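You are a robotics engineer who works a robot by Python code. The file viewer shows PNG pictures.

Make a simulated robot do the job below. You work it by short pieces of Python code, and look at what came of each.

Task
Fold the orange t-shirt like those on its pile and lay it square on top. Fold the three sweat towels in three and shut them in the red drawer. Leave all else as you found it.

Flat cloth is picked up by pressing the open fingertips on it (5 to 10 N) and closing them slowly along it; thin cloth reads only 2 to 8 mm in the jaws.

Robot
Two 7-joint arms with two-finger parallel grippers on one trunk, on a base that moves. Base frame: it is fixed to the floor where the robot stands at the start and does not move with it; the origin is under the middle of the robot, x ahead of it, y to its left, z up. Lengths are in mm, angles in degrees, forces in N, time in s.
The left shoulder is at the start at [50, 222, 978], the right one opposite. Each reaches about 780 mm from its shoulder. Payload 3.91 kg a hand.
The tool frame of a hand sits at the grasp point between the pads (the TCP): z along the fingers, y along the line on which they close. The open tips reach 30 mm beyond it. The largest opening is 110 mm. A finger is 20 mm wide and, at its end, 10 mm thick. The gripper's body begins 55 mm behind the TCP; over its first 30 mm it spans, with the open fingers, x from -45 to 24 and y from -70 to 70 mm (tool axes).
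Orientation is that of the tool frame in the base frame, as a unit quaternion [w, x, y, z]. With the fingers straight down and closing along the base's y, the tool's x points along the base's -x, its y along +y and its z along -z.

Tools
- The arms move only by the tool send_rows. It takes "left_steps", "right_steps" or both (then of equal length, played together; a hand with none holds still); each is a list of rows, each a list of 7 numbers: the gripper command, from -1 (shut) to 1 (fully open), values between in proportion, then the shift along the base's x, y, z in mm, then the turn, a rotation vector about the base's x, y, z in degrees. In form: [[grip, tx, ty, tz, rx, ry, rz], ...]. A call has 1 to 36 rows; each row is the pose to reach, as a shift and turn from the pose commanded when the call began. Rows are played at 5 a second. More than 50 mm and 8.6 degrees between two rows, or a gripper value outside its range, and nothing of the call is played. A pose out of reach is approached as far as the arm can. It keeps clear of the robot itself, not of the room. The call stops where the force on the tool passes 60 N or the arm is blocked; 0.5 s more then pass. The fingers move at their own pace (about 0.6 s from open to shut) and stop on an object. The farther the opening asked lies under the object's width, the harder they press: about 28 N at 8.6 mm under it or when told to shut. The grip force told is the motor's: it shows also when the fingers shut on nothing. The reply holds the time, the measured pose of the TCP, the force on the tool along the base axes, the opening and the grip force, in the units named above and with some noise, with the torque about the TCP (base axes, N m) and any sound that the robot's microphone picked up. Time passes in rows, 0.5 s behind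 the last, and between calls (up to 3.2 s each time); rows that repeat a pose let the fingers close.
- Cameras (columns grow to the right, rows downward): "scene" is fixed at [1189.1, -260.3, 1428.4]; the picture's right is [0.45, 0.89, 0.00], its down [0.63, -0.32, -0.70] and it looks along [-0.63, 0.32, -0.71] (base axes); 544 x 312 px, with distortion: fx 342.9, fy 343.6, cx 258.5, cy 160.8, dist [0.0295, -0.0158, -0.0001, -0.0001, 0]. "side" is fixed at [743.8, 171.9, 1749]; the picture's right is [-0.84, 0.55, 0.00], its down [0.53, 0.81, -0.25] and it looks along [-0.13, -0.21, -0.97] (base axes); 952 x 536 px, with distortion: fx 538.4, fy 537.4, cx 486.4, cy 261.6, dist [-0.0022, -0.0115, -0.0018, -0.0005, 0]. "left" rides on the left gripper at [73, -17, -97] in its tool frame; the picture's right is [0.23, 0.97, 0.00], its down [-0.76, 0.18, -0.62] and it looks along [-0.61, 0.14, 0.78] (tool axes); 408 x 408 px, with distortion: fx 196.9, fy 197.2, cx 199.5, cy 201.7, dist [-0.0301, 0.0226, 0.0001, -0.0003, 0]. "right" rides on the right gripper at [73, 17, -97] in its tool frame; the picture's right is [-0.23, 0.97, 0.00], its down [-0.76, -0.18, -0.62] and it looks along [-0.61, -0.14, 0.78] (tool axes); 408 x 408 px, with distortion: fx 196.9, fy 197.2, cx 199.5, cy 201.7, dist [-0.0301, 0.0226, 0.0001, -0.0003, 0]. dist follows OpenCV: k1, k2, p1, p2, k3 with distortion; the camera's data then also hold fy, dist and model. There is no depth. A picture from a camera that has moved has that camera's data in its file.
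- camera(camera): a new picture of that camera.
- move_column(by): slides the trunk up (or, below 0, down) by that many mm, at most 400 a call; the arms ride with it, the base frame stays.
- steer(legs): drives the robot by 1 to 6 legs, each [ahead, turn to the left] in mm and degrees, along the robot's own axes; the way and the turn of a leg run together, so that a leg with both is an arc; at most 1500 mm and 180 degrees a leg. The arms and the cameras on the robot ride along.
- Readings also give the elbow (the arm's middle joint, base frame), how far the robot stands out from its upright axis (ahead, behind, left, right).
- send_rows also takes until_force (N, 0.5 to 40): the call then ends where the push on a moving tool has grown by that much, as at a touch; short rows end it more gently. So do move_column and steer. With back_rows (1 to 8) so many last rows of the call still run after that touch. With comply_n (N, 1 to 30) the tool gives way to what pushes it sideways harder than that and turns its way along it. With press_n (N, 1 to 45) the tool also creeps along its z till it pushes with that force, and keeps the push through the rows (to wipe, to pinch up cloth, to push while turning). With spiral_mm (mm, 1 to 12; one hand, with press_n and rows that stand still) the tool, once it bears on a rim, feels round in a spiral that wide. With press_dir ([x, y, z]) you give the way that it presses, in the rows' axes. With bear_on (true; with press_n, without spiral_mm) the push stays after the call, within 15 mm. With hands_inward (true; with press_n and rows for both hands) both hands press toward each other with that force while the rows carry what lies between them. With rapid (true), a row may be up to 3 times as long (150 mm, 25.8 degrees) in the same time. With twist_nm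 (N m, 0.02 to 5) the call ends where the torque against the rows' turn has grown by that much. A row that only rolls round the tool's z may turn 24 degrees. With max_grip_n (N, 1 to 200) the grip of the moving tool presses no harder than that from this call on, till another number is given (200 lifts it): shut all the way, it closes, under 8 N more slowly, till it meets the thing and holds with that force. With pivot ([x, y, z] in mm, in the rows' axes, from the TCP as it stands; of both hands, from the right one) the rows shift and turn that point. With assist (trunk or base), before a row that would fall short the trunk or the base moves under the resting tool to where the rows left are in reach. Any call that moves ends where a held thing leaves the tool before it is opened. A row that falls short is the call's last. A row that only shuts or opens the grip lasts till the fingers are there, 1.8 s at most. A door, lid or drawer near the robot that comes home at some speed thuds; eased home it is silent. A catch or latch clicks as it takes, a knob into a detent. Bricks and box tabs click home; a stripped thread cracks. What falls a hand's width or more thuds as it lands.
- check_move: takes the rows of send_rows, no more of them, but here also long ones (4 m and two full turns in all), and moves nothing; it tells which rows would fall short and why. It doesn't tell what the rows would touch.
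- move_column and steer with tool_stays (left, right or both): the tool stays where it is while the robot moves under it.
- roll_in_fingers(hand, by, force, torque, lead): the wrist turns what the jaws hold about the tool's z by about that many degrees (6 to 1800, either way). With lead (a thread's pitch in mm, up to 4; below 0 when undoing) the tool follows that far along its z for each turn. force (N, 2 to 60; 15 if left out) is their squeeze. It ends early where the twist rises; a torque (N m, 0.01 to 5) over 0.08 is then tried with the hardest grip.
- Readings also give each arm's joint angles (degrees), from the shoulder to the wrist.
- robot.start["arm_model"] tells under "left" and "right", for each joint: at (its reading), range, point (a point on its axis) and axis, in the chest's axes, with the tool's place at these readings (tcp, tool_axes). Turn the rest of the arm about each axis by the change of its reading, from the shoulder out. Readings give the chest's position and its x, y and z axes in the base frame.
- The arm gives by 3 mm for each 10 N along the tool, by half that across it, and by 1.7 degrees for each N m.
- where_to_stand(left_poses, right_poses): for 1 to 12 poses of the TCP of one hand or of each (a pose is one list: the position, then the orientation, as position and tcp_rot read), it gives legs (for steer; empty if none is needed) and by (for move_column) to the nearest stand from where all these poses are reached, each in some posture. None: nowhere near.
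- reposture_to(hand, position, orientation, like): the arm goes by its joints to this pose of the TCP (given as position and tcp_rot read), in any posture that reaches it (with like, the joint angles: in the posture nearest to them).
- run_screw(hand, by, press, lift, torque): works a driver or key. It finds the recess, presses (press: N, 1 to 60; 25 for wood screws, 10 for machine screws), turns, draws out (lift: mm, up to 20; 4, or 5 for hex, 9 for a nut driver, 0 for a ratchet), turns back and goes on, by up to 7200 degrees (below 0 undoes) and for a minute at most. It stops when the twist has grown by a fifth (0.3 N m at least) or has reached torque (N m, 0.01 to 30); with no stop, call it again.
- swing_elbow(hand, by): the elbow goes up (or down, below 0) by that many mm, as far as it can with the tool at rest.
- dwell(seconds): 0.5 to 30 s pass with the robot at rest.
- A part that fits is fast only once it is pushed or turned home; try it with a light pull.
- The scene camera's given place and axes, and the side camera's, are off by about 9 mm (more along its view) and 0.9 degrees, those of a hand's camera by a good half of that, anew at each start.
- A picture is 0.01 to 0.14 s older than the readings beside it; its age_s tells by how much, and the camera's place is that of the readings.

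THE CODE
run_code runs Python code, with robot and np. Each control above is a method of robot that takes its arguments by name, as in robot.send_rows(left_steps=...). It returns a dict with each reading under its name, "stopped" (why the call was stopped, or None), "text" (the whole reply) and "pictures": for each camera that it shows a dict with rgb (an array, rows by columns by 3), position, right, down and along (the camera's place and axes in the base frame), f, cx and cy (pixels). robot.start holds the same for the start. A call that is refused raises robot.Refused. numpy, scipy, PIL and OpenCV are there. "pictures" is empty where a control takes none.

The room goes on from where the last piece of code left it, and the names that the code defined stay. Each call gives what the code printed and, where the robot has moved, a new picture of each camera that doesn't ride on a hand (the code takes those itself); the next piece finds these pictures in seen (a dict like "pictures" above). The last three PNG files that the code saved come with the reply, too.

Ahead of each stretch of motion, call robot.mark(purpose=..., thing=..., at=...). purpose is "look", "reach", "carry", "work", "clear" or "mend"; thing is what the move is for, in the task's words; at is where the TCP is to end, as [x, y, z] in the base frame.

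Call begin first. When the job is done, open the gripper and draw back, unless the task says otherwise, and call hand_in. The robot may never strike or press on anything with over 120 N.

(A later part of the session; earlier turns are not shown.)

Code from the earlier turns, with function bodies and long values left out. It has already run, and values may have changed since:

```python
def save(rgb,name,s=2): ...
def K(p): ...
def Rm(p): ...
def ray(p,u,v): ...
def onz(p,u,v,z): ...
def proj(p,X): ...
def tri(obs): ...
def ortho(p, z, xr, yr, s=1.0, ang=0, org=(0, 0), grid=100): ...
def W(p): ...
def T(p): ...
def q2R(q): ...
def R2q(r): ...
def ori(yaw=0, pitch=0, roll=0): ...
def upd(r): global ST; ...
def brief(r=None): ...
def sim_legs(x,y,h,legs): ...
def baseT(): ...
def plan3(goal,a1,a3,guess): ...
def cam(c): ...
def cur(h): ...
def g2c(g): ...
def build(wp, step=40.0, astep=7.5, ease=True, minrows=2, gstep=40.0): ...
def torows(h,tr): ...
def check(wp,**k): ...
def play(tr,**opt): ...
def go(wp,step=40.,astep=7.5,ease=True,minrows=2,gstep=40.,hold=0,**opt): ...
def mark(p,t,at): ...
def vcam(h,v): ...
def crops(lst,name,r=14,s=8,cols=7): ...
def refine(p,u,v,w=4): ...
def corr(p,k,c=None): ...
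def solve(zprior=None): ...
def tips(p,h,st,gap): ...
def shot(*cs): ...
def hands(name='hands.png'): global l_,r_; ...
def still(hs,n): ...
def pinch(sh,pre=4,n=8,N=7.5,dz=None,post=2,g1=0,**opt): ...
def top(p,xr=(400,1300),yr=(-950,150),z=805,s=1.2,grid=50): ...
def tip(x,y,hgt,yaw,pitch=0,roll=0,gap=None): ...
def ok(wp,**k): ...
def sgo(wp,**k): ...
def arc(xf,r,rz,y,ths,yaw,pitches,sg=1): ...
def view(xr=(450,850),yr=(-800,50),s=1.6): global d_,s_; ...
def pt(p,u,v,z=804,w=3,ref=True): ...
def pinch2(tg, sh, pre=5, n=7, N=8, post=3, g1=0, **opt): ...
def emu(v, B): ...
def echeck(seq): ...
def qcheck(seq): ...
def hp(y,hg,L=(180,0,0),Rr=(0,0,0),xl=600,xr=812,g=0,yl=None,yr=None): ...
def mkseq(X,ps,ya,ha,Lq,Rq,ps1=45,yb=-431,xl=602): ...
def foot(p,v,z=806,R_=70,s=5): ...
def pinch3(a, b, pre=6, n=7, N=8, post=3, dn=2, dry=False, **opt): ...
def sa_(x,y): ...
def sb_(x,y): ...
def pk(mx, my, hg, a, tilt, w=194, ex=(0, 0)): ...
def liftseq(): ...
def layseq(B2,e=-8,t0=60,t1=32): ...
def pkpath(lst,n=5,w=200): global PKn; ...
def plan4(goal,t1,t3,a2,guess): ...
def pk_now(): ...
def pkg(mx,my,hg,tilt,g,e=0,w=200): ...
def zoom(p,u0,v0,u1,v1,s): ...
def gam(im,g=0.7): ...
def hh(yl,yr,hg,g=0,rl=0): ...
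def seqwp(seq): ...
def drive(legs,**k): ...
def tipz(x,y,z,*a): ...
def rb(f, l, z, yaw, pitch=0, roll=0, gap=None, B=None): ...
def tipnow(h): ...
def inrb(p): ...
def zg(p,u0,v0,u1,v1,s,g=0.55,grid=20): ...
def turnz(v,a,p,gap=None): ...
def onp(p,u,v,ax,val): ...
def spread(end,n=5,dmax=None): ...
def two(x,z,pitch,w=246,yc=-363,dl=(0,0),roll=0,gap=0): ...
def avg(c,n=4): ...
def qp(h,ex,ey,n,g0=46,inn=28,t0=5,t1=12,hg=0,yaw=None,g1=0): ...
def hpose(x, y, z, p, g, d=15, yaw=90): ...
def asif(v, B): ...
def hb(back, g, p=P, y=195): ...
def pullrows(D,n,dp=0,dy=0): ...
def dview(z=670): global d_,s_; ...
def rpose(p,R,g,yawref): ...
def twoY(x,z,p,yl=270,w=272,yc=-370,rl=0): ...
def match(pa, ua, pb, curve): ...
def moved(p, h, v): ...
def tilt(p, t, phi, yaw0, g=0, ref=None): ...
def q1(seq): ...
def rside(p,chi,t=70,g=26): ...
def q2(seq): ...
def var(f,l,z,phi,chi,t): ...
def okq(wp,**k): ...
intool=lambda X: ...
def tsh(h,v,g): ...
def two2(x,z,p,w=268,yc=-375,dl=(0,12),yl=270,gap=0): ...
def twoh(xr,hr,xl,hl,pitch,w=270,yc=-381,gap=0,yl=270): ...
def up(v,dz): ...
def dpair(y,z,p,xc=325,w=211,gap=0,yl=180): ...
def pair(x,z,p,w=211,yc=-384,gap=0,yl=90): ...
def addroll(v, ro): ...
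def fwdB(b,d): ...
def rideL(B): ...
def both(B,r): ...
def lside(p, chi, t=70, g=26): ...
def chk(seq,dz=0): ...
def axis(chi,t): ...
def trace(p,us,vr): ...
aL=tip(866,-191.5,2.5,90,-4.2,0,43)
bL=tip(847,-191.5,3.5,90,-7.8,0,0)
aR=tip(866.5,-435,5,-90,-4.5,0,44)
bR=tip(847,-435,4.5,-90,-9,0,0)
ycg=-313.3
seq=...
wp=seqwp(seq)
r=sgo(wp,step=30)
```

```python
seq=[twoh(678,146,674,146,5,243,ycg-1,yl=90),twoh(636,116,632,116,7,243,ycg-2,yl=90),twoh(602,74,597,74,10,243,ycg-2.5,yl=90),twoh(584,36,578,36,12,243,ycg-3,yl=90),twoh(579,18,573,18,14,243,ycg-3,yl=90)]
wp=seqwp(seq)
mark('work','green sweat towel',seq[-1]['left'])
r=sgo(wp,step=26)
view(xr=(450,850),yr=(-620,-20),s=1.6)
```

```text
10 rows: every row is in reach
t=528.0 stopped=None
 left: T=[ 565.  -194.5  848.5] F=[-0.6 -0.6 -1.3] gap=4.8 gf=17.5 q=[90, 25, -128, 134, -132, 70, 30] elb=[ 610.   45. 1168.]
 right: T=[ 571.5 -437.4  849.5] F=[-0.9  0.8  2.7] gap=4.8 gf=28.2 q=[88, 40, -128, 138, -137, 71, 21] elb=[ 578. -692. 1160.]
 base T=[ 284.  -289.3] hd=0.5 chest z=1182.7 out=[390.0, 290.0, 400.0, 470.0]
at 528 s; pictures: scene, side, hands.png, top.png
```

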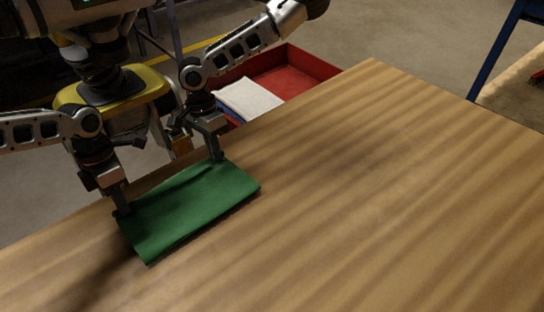

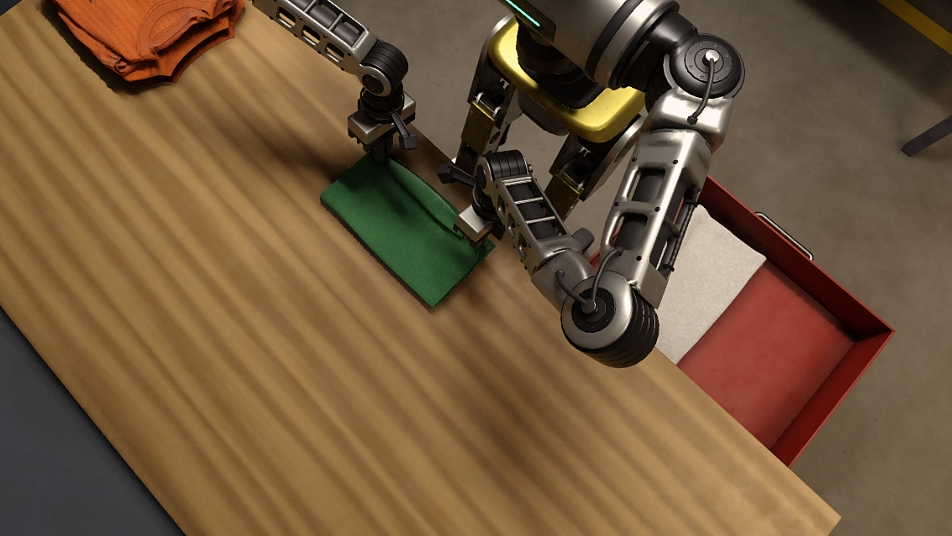

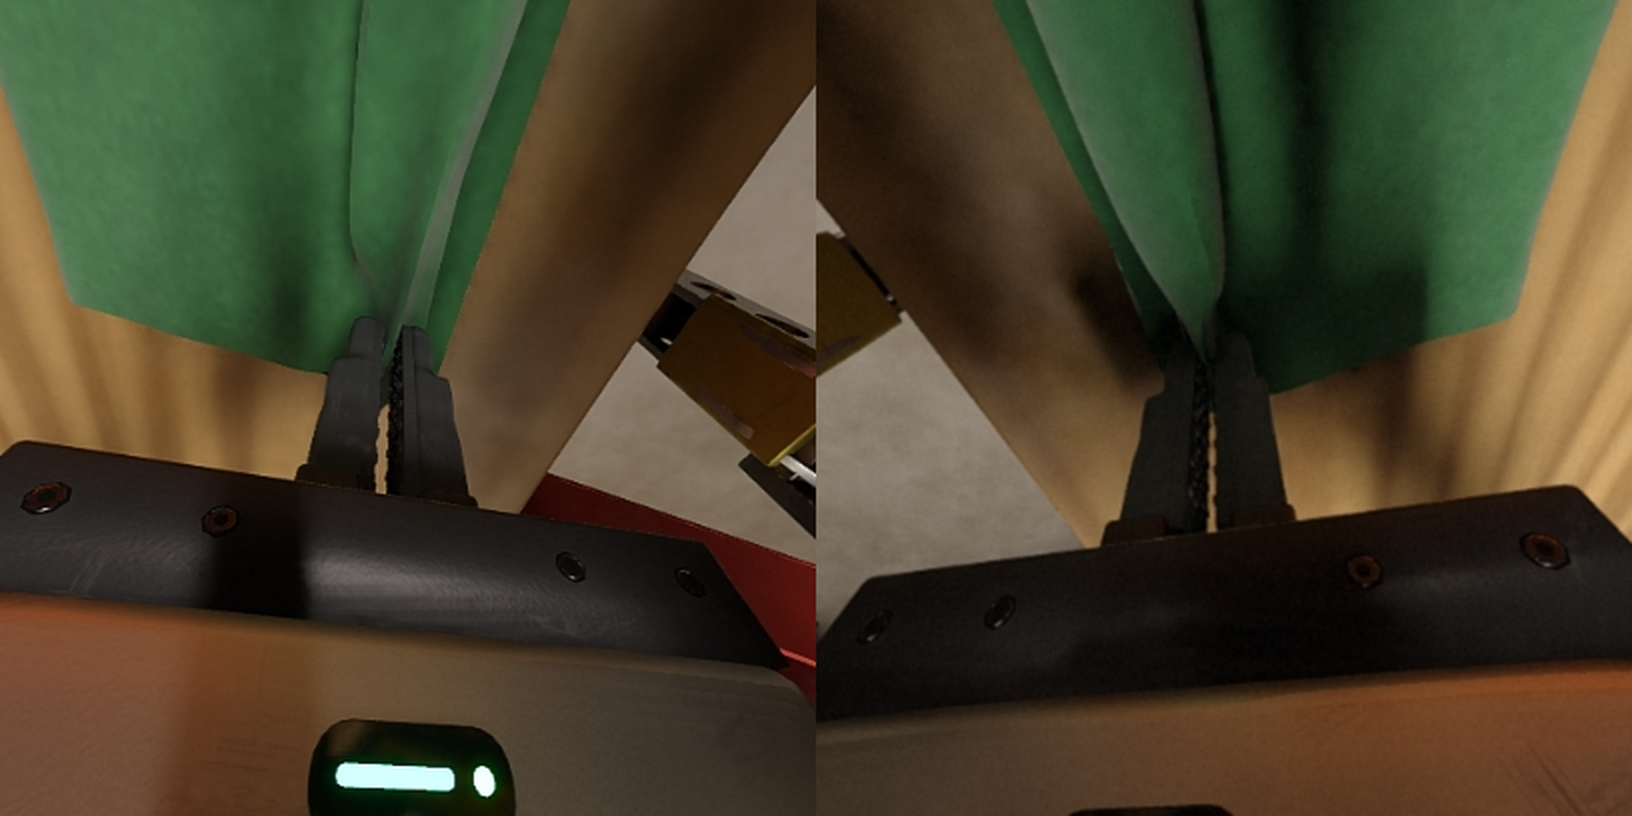

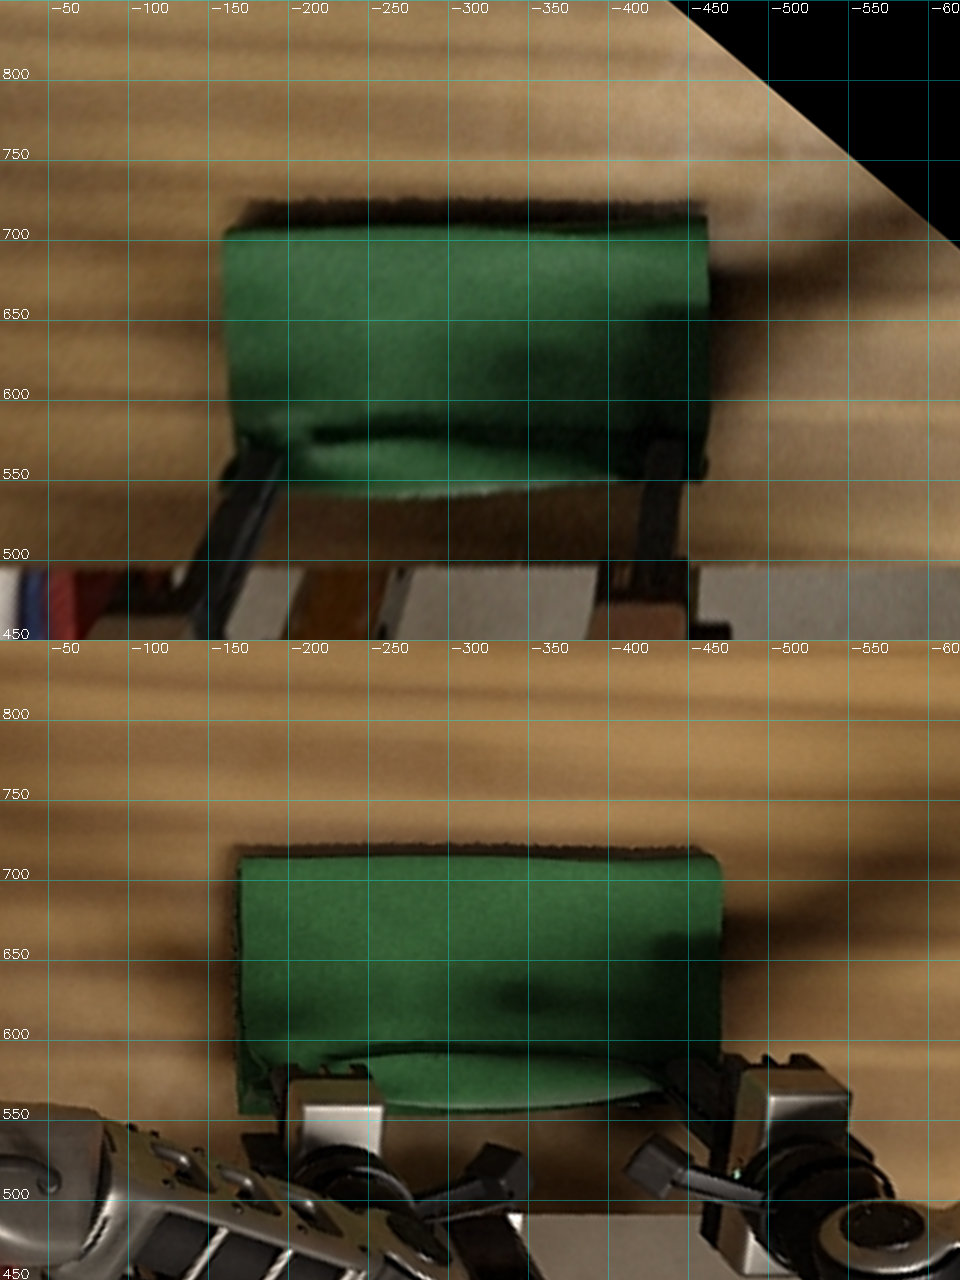

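```python
seq=[twoh(578,19,572,19,13,243,ycg-3,26,90),twoh(574,25,568,25,10,243,ycg-3,48,90),twoh(572,35,566,35,8,235,ycg-3,50,90)]
wp=seqwp(seq)
mark('clear','green sweat towel',seq[-1]['left'])
r=sgo(wp,step=10,gstep=20)
view(xr=(450,850),yr=(-620,-20),s=1.6)
```

```text
5 rows: every row is in reach
t=529.9 stopped=None
 left: T=[ 562.5 -199.1  867.1] F=[ 1.   0.3 -0.9] gap=50.0 gf=0.1 q=[93, 26, -124, 133, -120, 68, 24] elb=[ 608.   49. 1184.]
 right: T=[ 567.5 -434.   866. ] F=[ 0.   0.  -1.2] gap=50.2 gf=0.0 q=[91, 40, -125, 137, -124, 69, 16] elb=[ 578. -692. 1176.]
 base T=[ 284.  -289.3] hd=0.5 chest z=1182.6 out=[390.0, 290.0, 410.0, 470.0]
at 530 s; pictures: scene, side, hands.png, top.png
```

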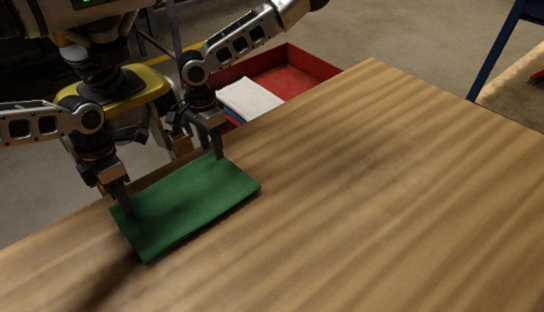

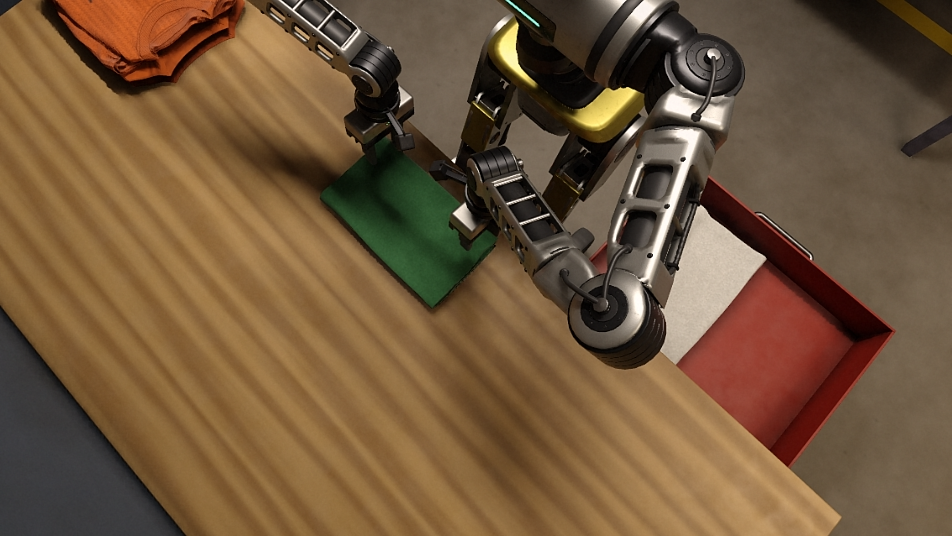

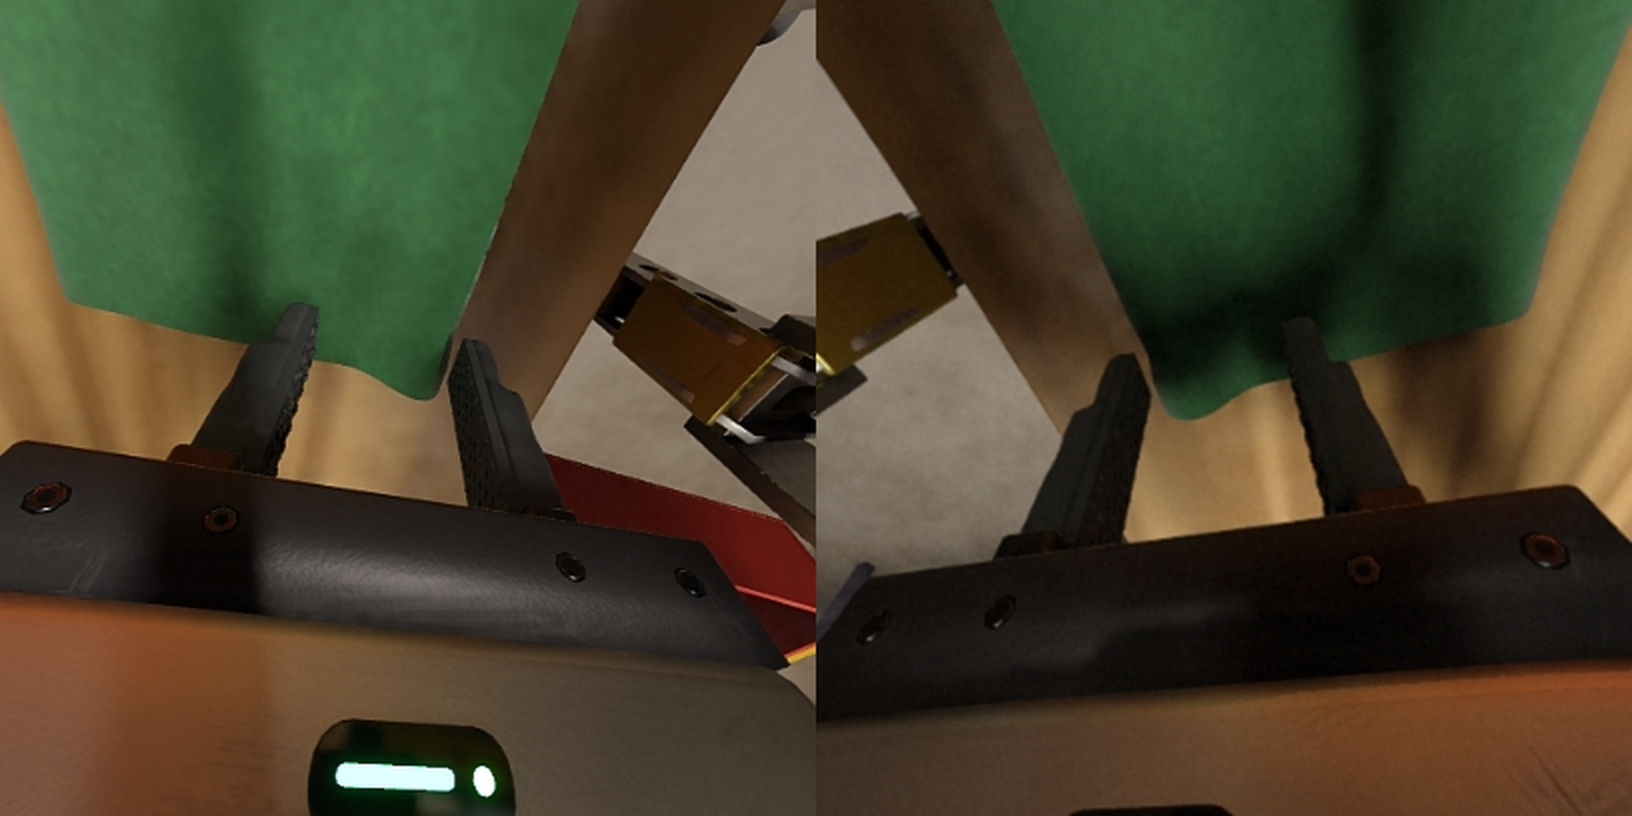

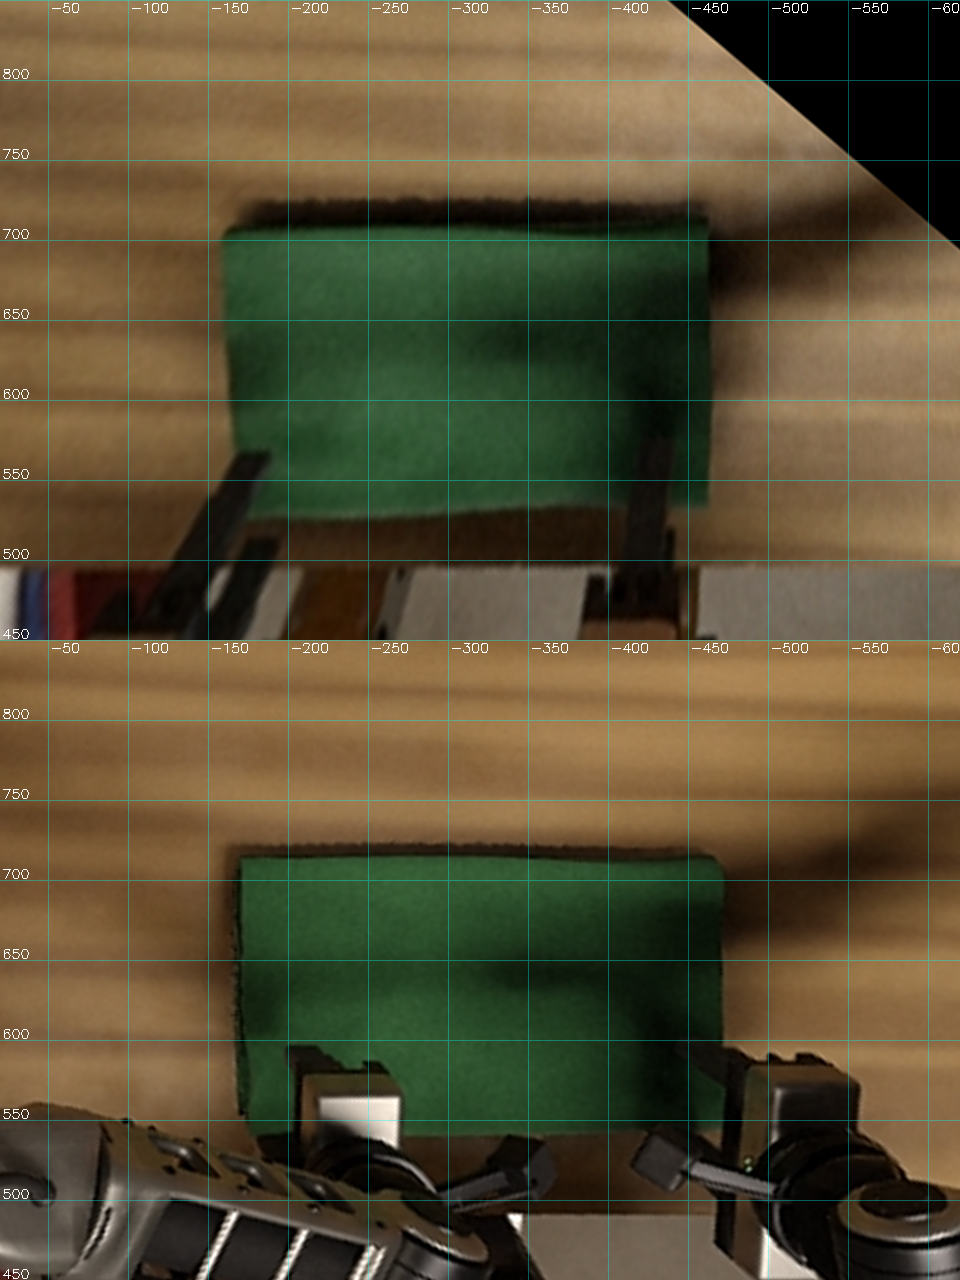

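```python
L=qp('left',540,-210,180,g0=60,inn=48,t0=7,t1=14,yaw=90);R_=qp('right',543,-421,180,g0=62,inn=50,t0=7,t1=14)
print(np.round(L,1),np.round(R_,1))
mark('reach','green sweat towel',L[2])
r=pinch3({'left':L[1],'right':R_[1]},{'left':L[2],'right':R_[2]},pre=6,n=10,N=8,post=3,dn=3)
print([l for l in r['text'].split('\n') if 'reach' in l])
view(xr=(450,850),yr=(-620,-20),s=1.6)
```

```text
[[ 554.3 -210.   858.7   90.     7.    -0.    60. ]
 [ 554.3 -210.   839.7   90.     7.    -0.    60. ]
 [ 577.7 -210.   837.3   90.    14.    -0.     0. ]] [[ 558.3 -421.   858.8  -90.     7.    -0.    62. ]
 [ 558.3 -421.   839.8  -90.     7.    -0.    62. ]
 [ 582.7 -421.   837.3  -90.    14.    -0.     0. ]]
t=533.9 stopped=None
 left: T=[ 575.1 -211.3  835.4] F=[-4.   0.6  7.8] gap=12.7 gf=26.0 q=[87, 22, -126, 128, -132, 70, 29] elb=[ 615.   29. 1154.]
 right: T=[ 580.6 -420.   836.8] F=[-4.1  0.4  7.7] gap=7.9 gf=24.1 q=[85, 36, -126, 133, -136, 70, 21] elb=[ 589. -674. 1148.]
 base T=[ 284.  -289.3] hd=0.5 chest z=1182.6 out=[400.0, 290.0, 390.0, 460.0]
[]
at 534 s; pictures: scene, side, hands.png, top.png
```

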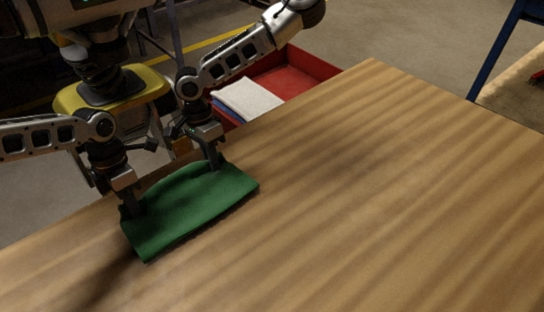

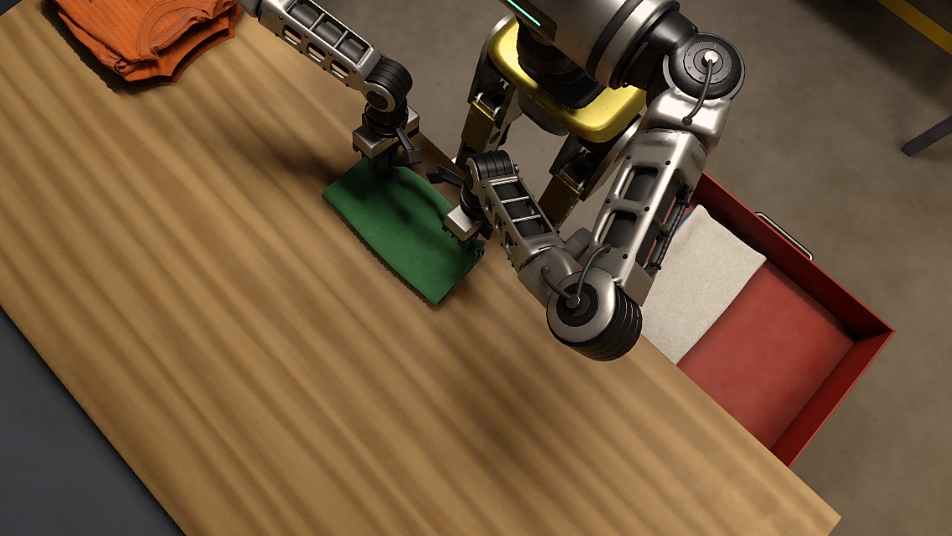

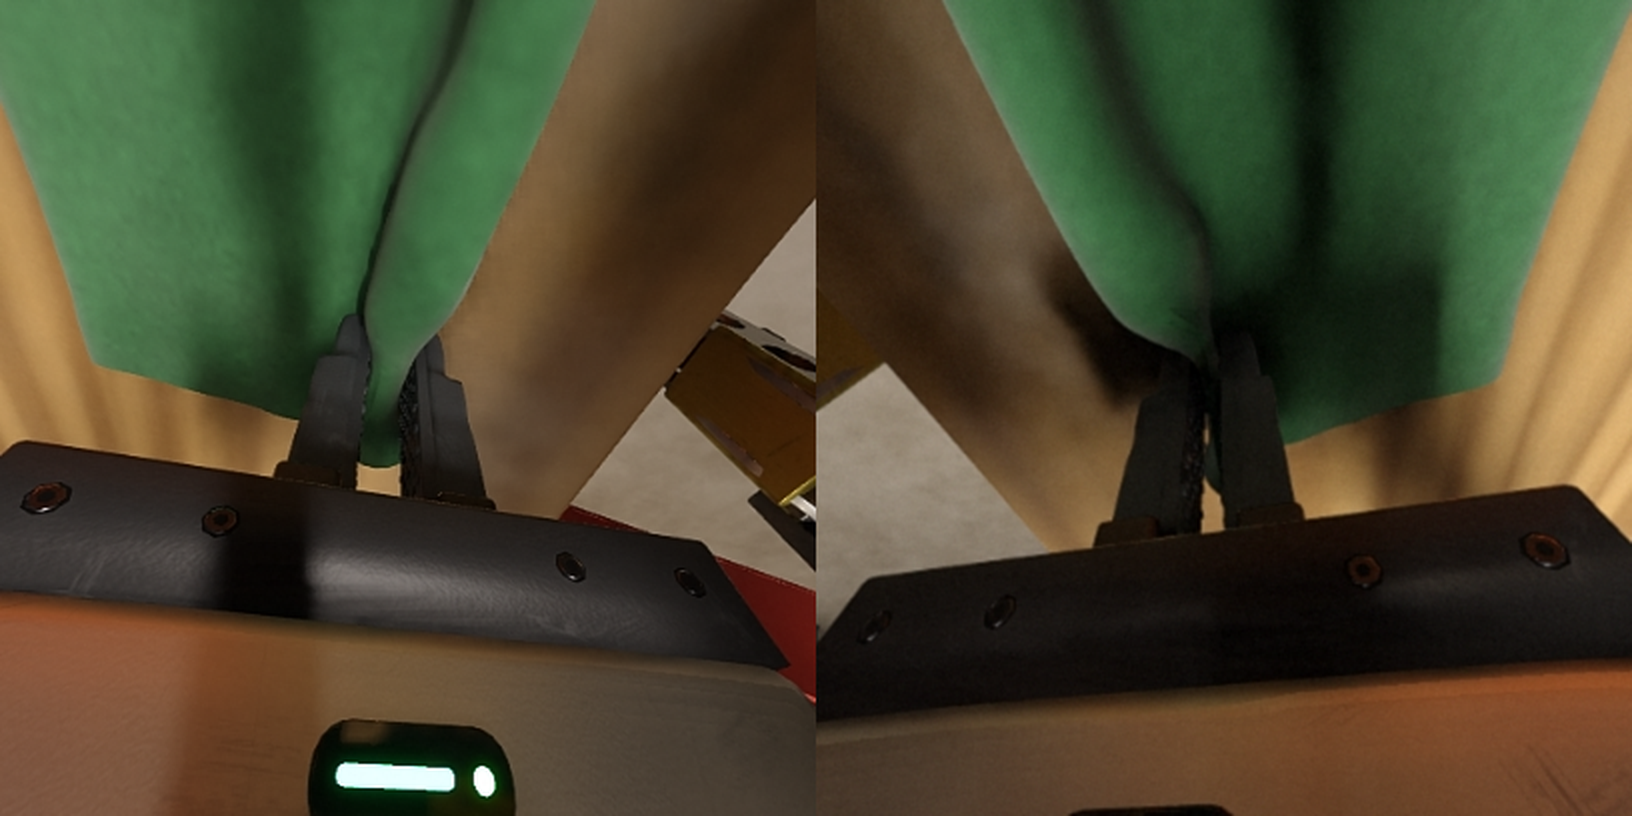

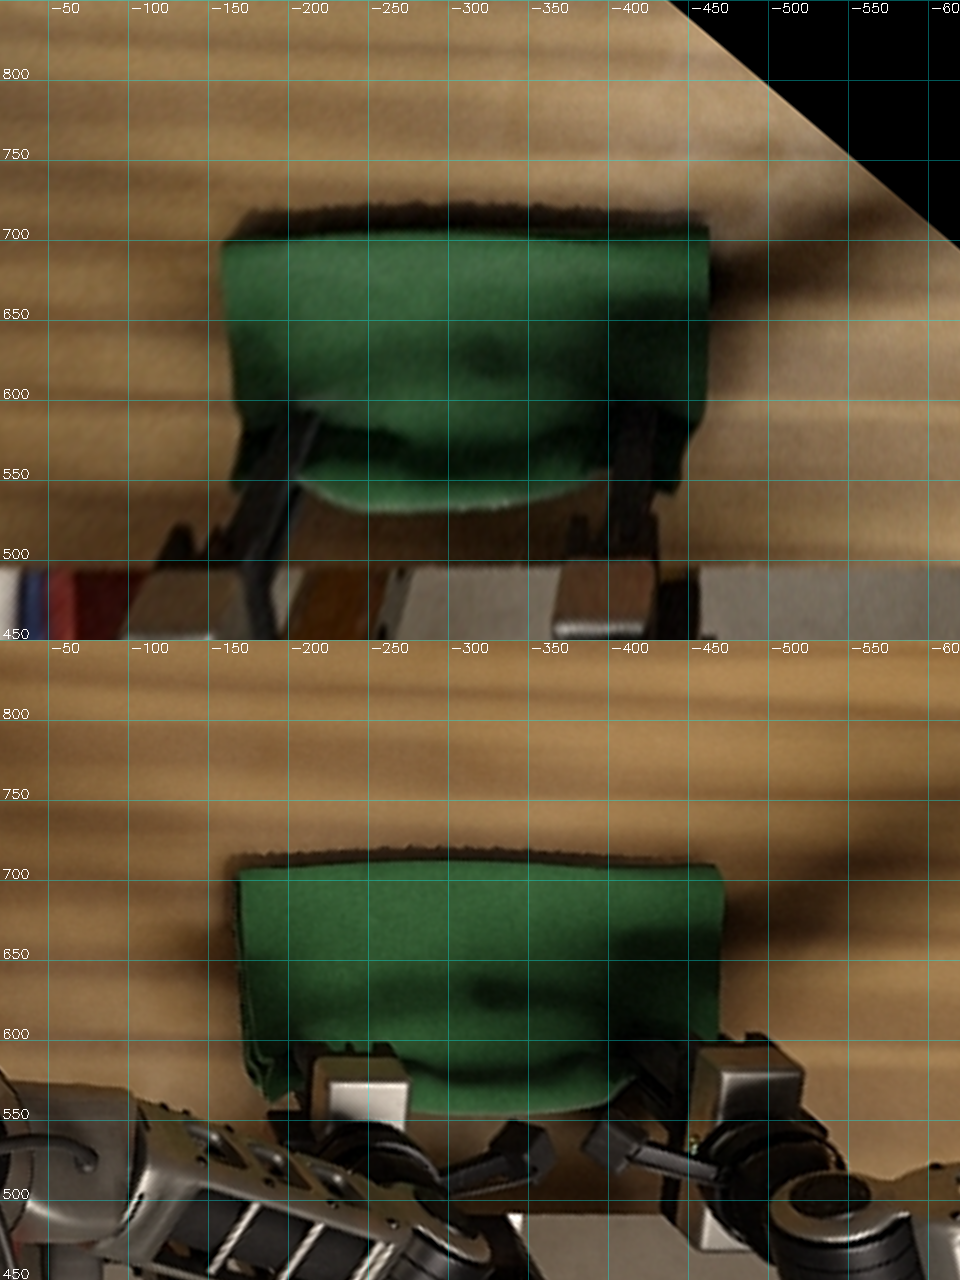

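```python
print(tipnow('left'),tipnow('right'))
seq=[twoh(592,22,587,22,13,209,-315.7,yl=90),twoh(620,75,617,75,10,209,-315.7,yl=90)]
wp=seqwp(seq)
mark('carry','green sweat towel',seq[-1]['left'])
r=sgo(wp,step=20)
hands();d_,s_=avg('side',3),avg('scene',4)
save(np.hstack([zg(s_,90,130,280,280,4,0.5,20),zg(d_,400,210,520,330,5,0.5,20)]),'z.png',1)
```

```text
[ 582.6 -211.3  806.4] [ 587.7 -419.9  807.7]
6 rows: every row is in reach
t=535.5 stopped=None
 left: T=[ 614.  -210.6  903.8] F=[ 0.3 -0.4 -3.1] gap=11.6 gf=23.4 q=[98, 26, -118, 126, -110, 68, 14] elb=[ 607.   50. 1212.]
 right: T=[ 616.8 -421.   903.5] F=[-1.3  0.7  0.1] gap=7.4 gf=21.9 q=[97, 39, -119, 131, -114, 69, 8] elb=[ 582. -686. 1203.]
 base T=[ 284.  -289.3] hd=0.5 chest z=1183.5 out=[380.0, 290.0, 410.0, 470.0]
at 536 s; pictures: scene, side, hands.png, z.png
```

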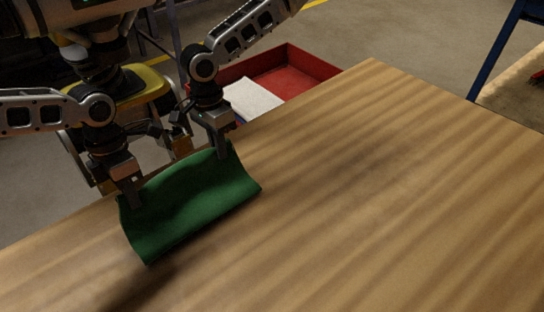

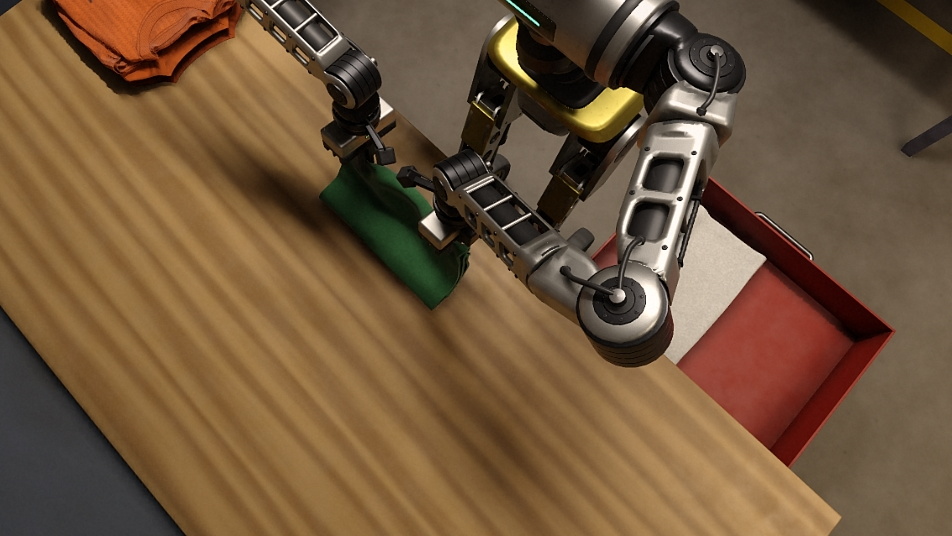

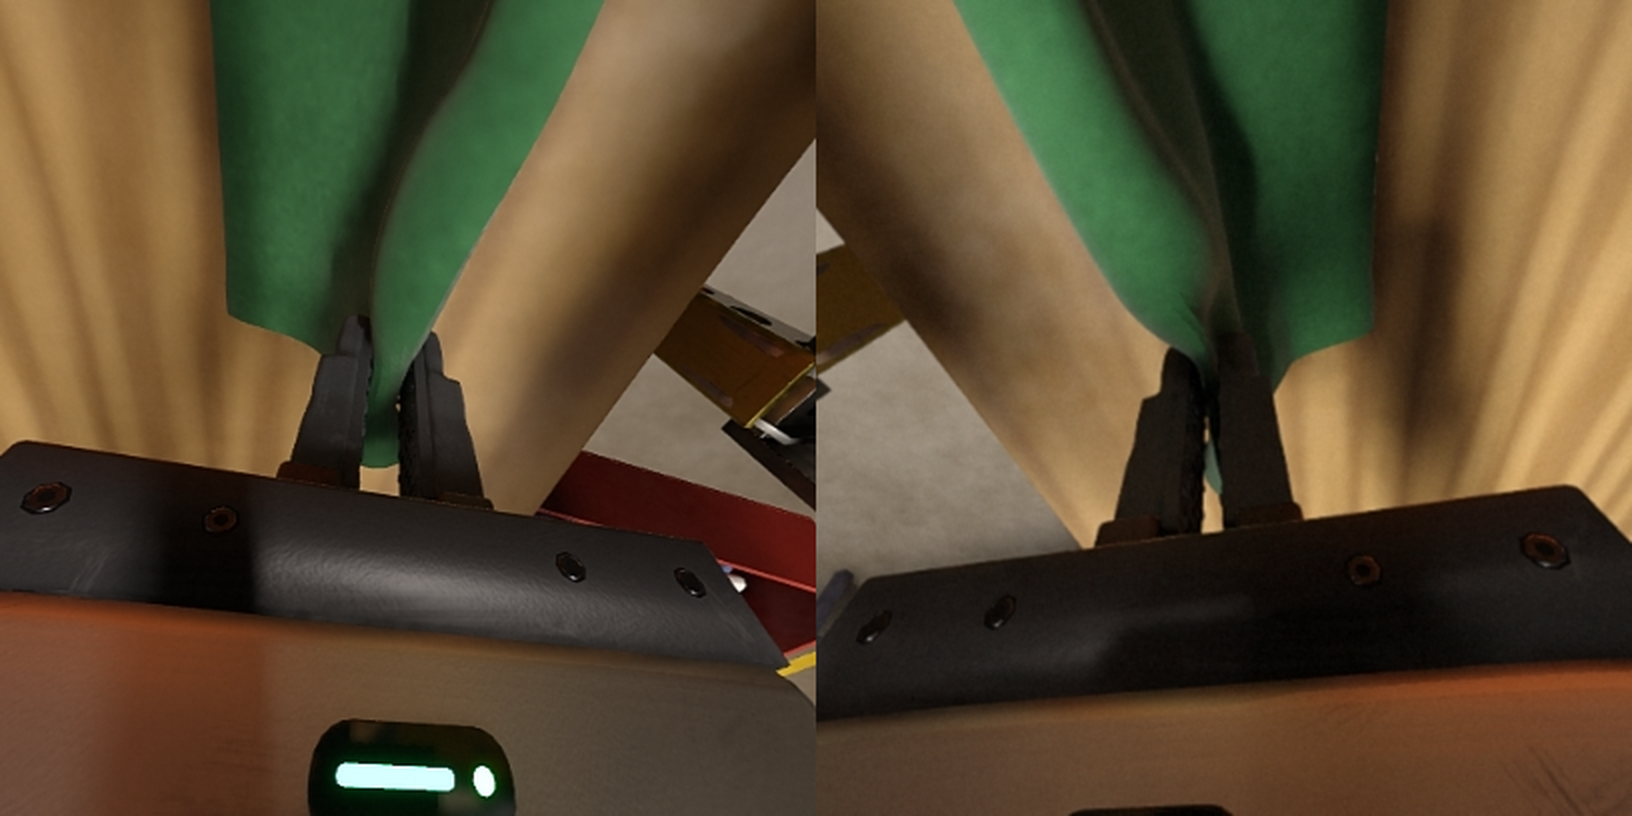

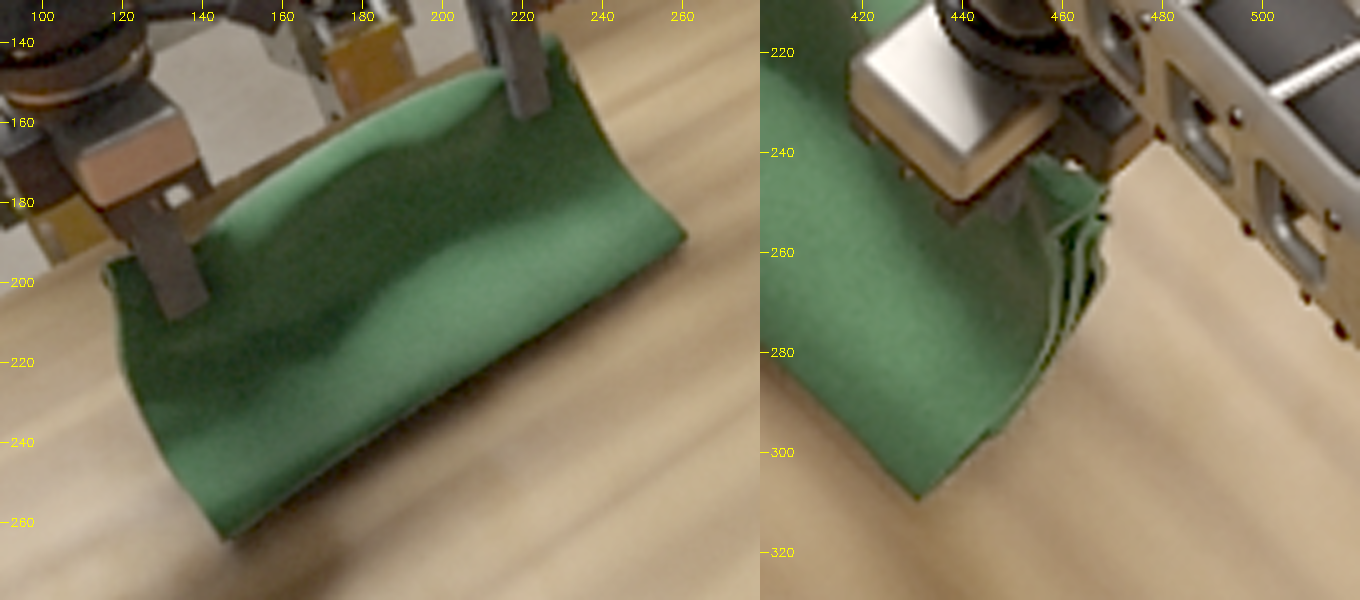

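```python
seq=[twoh(660,140,658,140,7,209,-320,yl=90),pair(700,1000,4,w=209,yc=-330,yl=90)]
wp=seqwp(seq)
B=(268,-306,90)
ds=[dpair(y,z,p,xc=323,w=209,yl=180) for y,z,p in [(160,962,4),(210,895,7),(218,848,9),(194,811,12),(140,766,14),(104,738,15),(94,724,15)]]
print(q2([(None,s) for s in seq]+[(B,d) for d in ds]))
mark('carry','green sweat towel',seq[-1]['left'])
r=sgo(wp,step=30)
hands();d_,s_=avg('side',3),avg('scene',4)
save(np.hstack([zg(s_,90,80,290,280,4,0.5,20),zg(d_,360,200,520,360,5,0.5,20)]),'z.png',1)
```

```text
ok
7 rows: every row is in reach
t=537.4 stopped=None
 left: T=[ 697.9 -225.5 1029. ] F=[ 0.3  0.4 -3.1] gap=11.6 gf=23.6 q=[108, 26, -104, 106, -80, 79, -13] elb=[ 597.   47. 1264.]
 right: T=[ 697.8 -434.6 1029.3] F=[-0.6  1.8 -1.8] gap=6.7 gf=20.0 q=[110, 41, -107, 113, -81, 80, -20] elb=[ 565. -695. 1260.]
 base T=[ 284.  -289.3] hd=0.5 chest z=1183.6 out=[460.0, 290.0, 400.0, 470.0]
at 539 s; pictures: scene, side, hands.png, z.png
```

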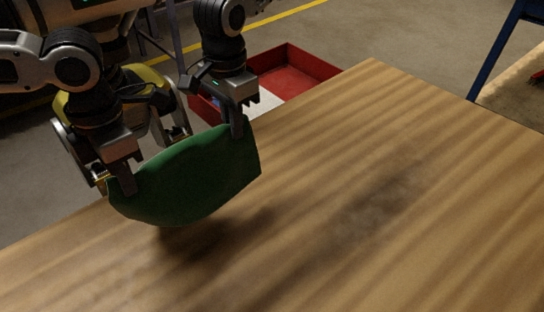

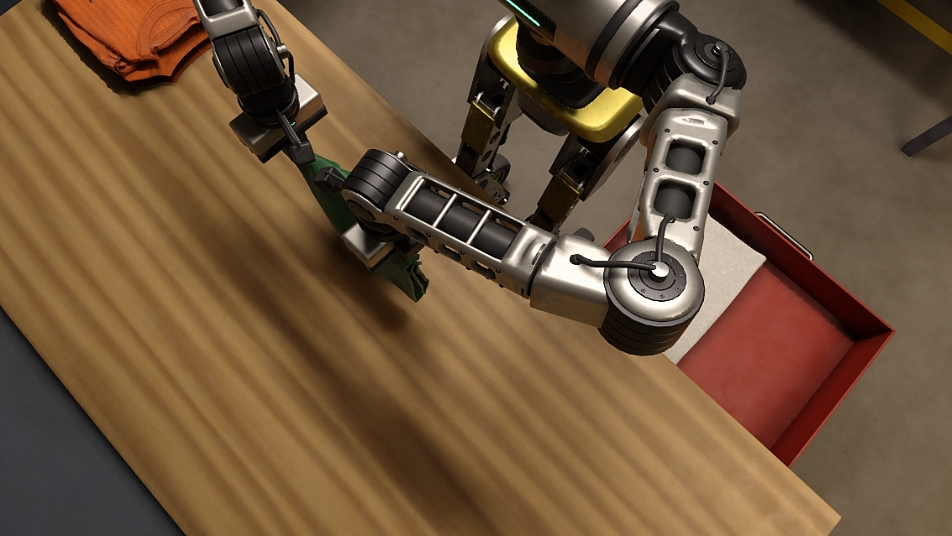

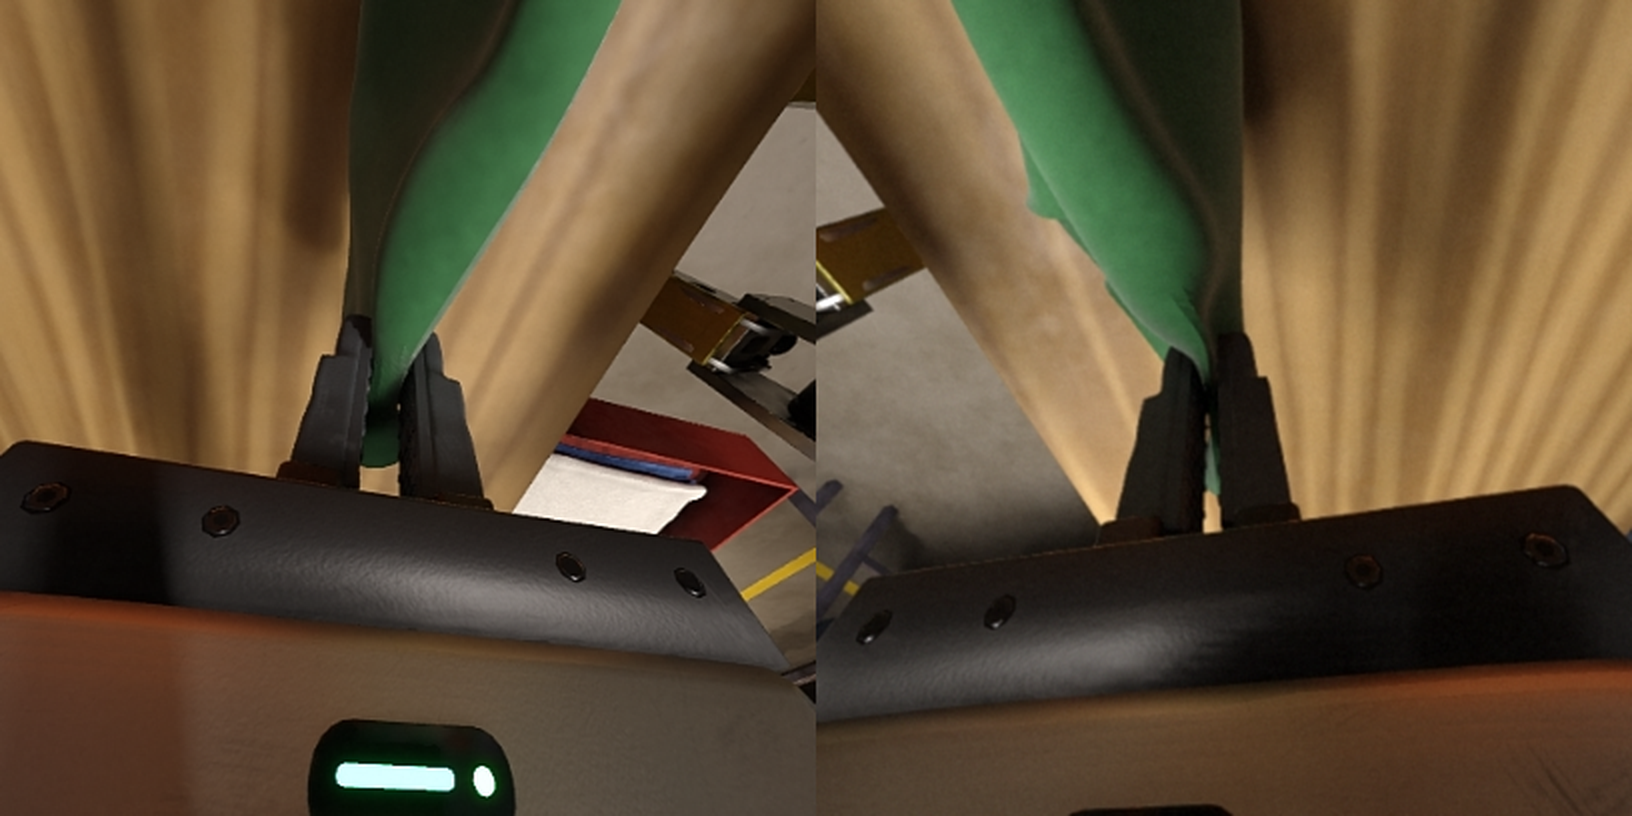

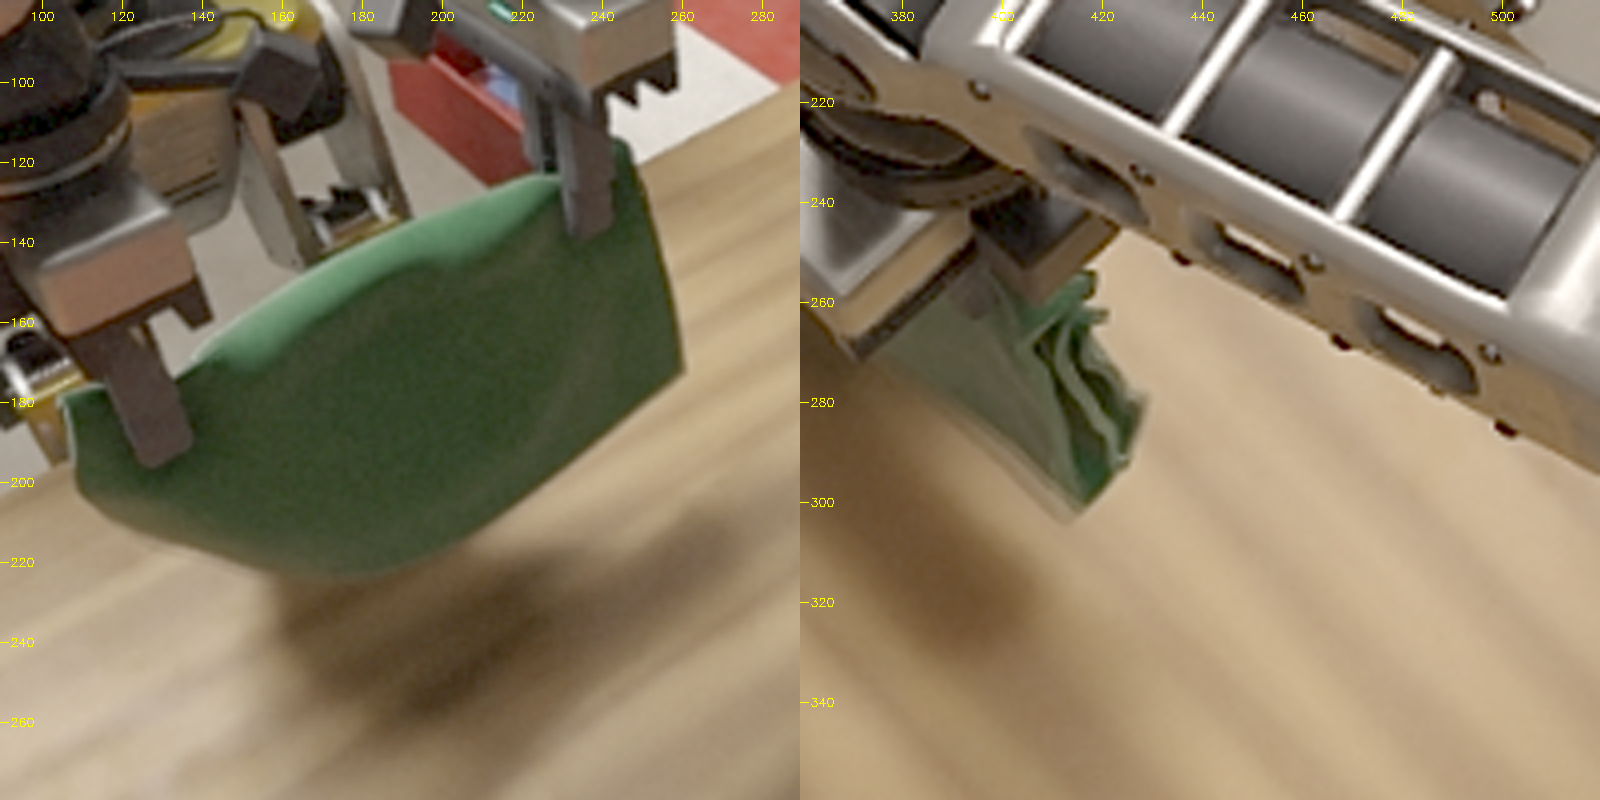

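```python
ra=avg('right',4);s_=avg('scene',4);d_=avg('side',4)
save(np.hstack([zg(ra,60,0,240,240,4,0.5,20),zg(s_,90,100,280,260,5,0.5,20) if False else np.vstack([zg(s_,90,100,280,260,5,0.5,20),np.zeros((160,950,3),np.uint8)])]),'z.png',1)
save(zg(d_,270,120,440,320,5,0.5,20),'z2.png',1)
r=robot.check_move(left_steps=[[-1,0,0,0,0,0,0]]);
```

```text
at 541 s; pictures: scene, side, z.png, z2.png
```

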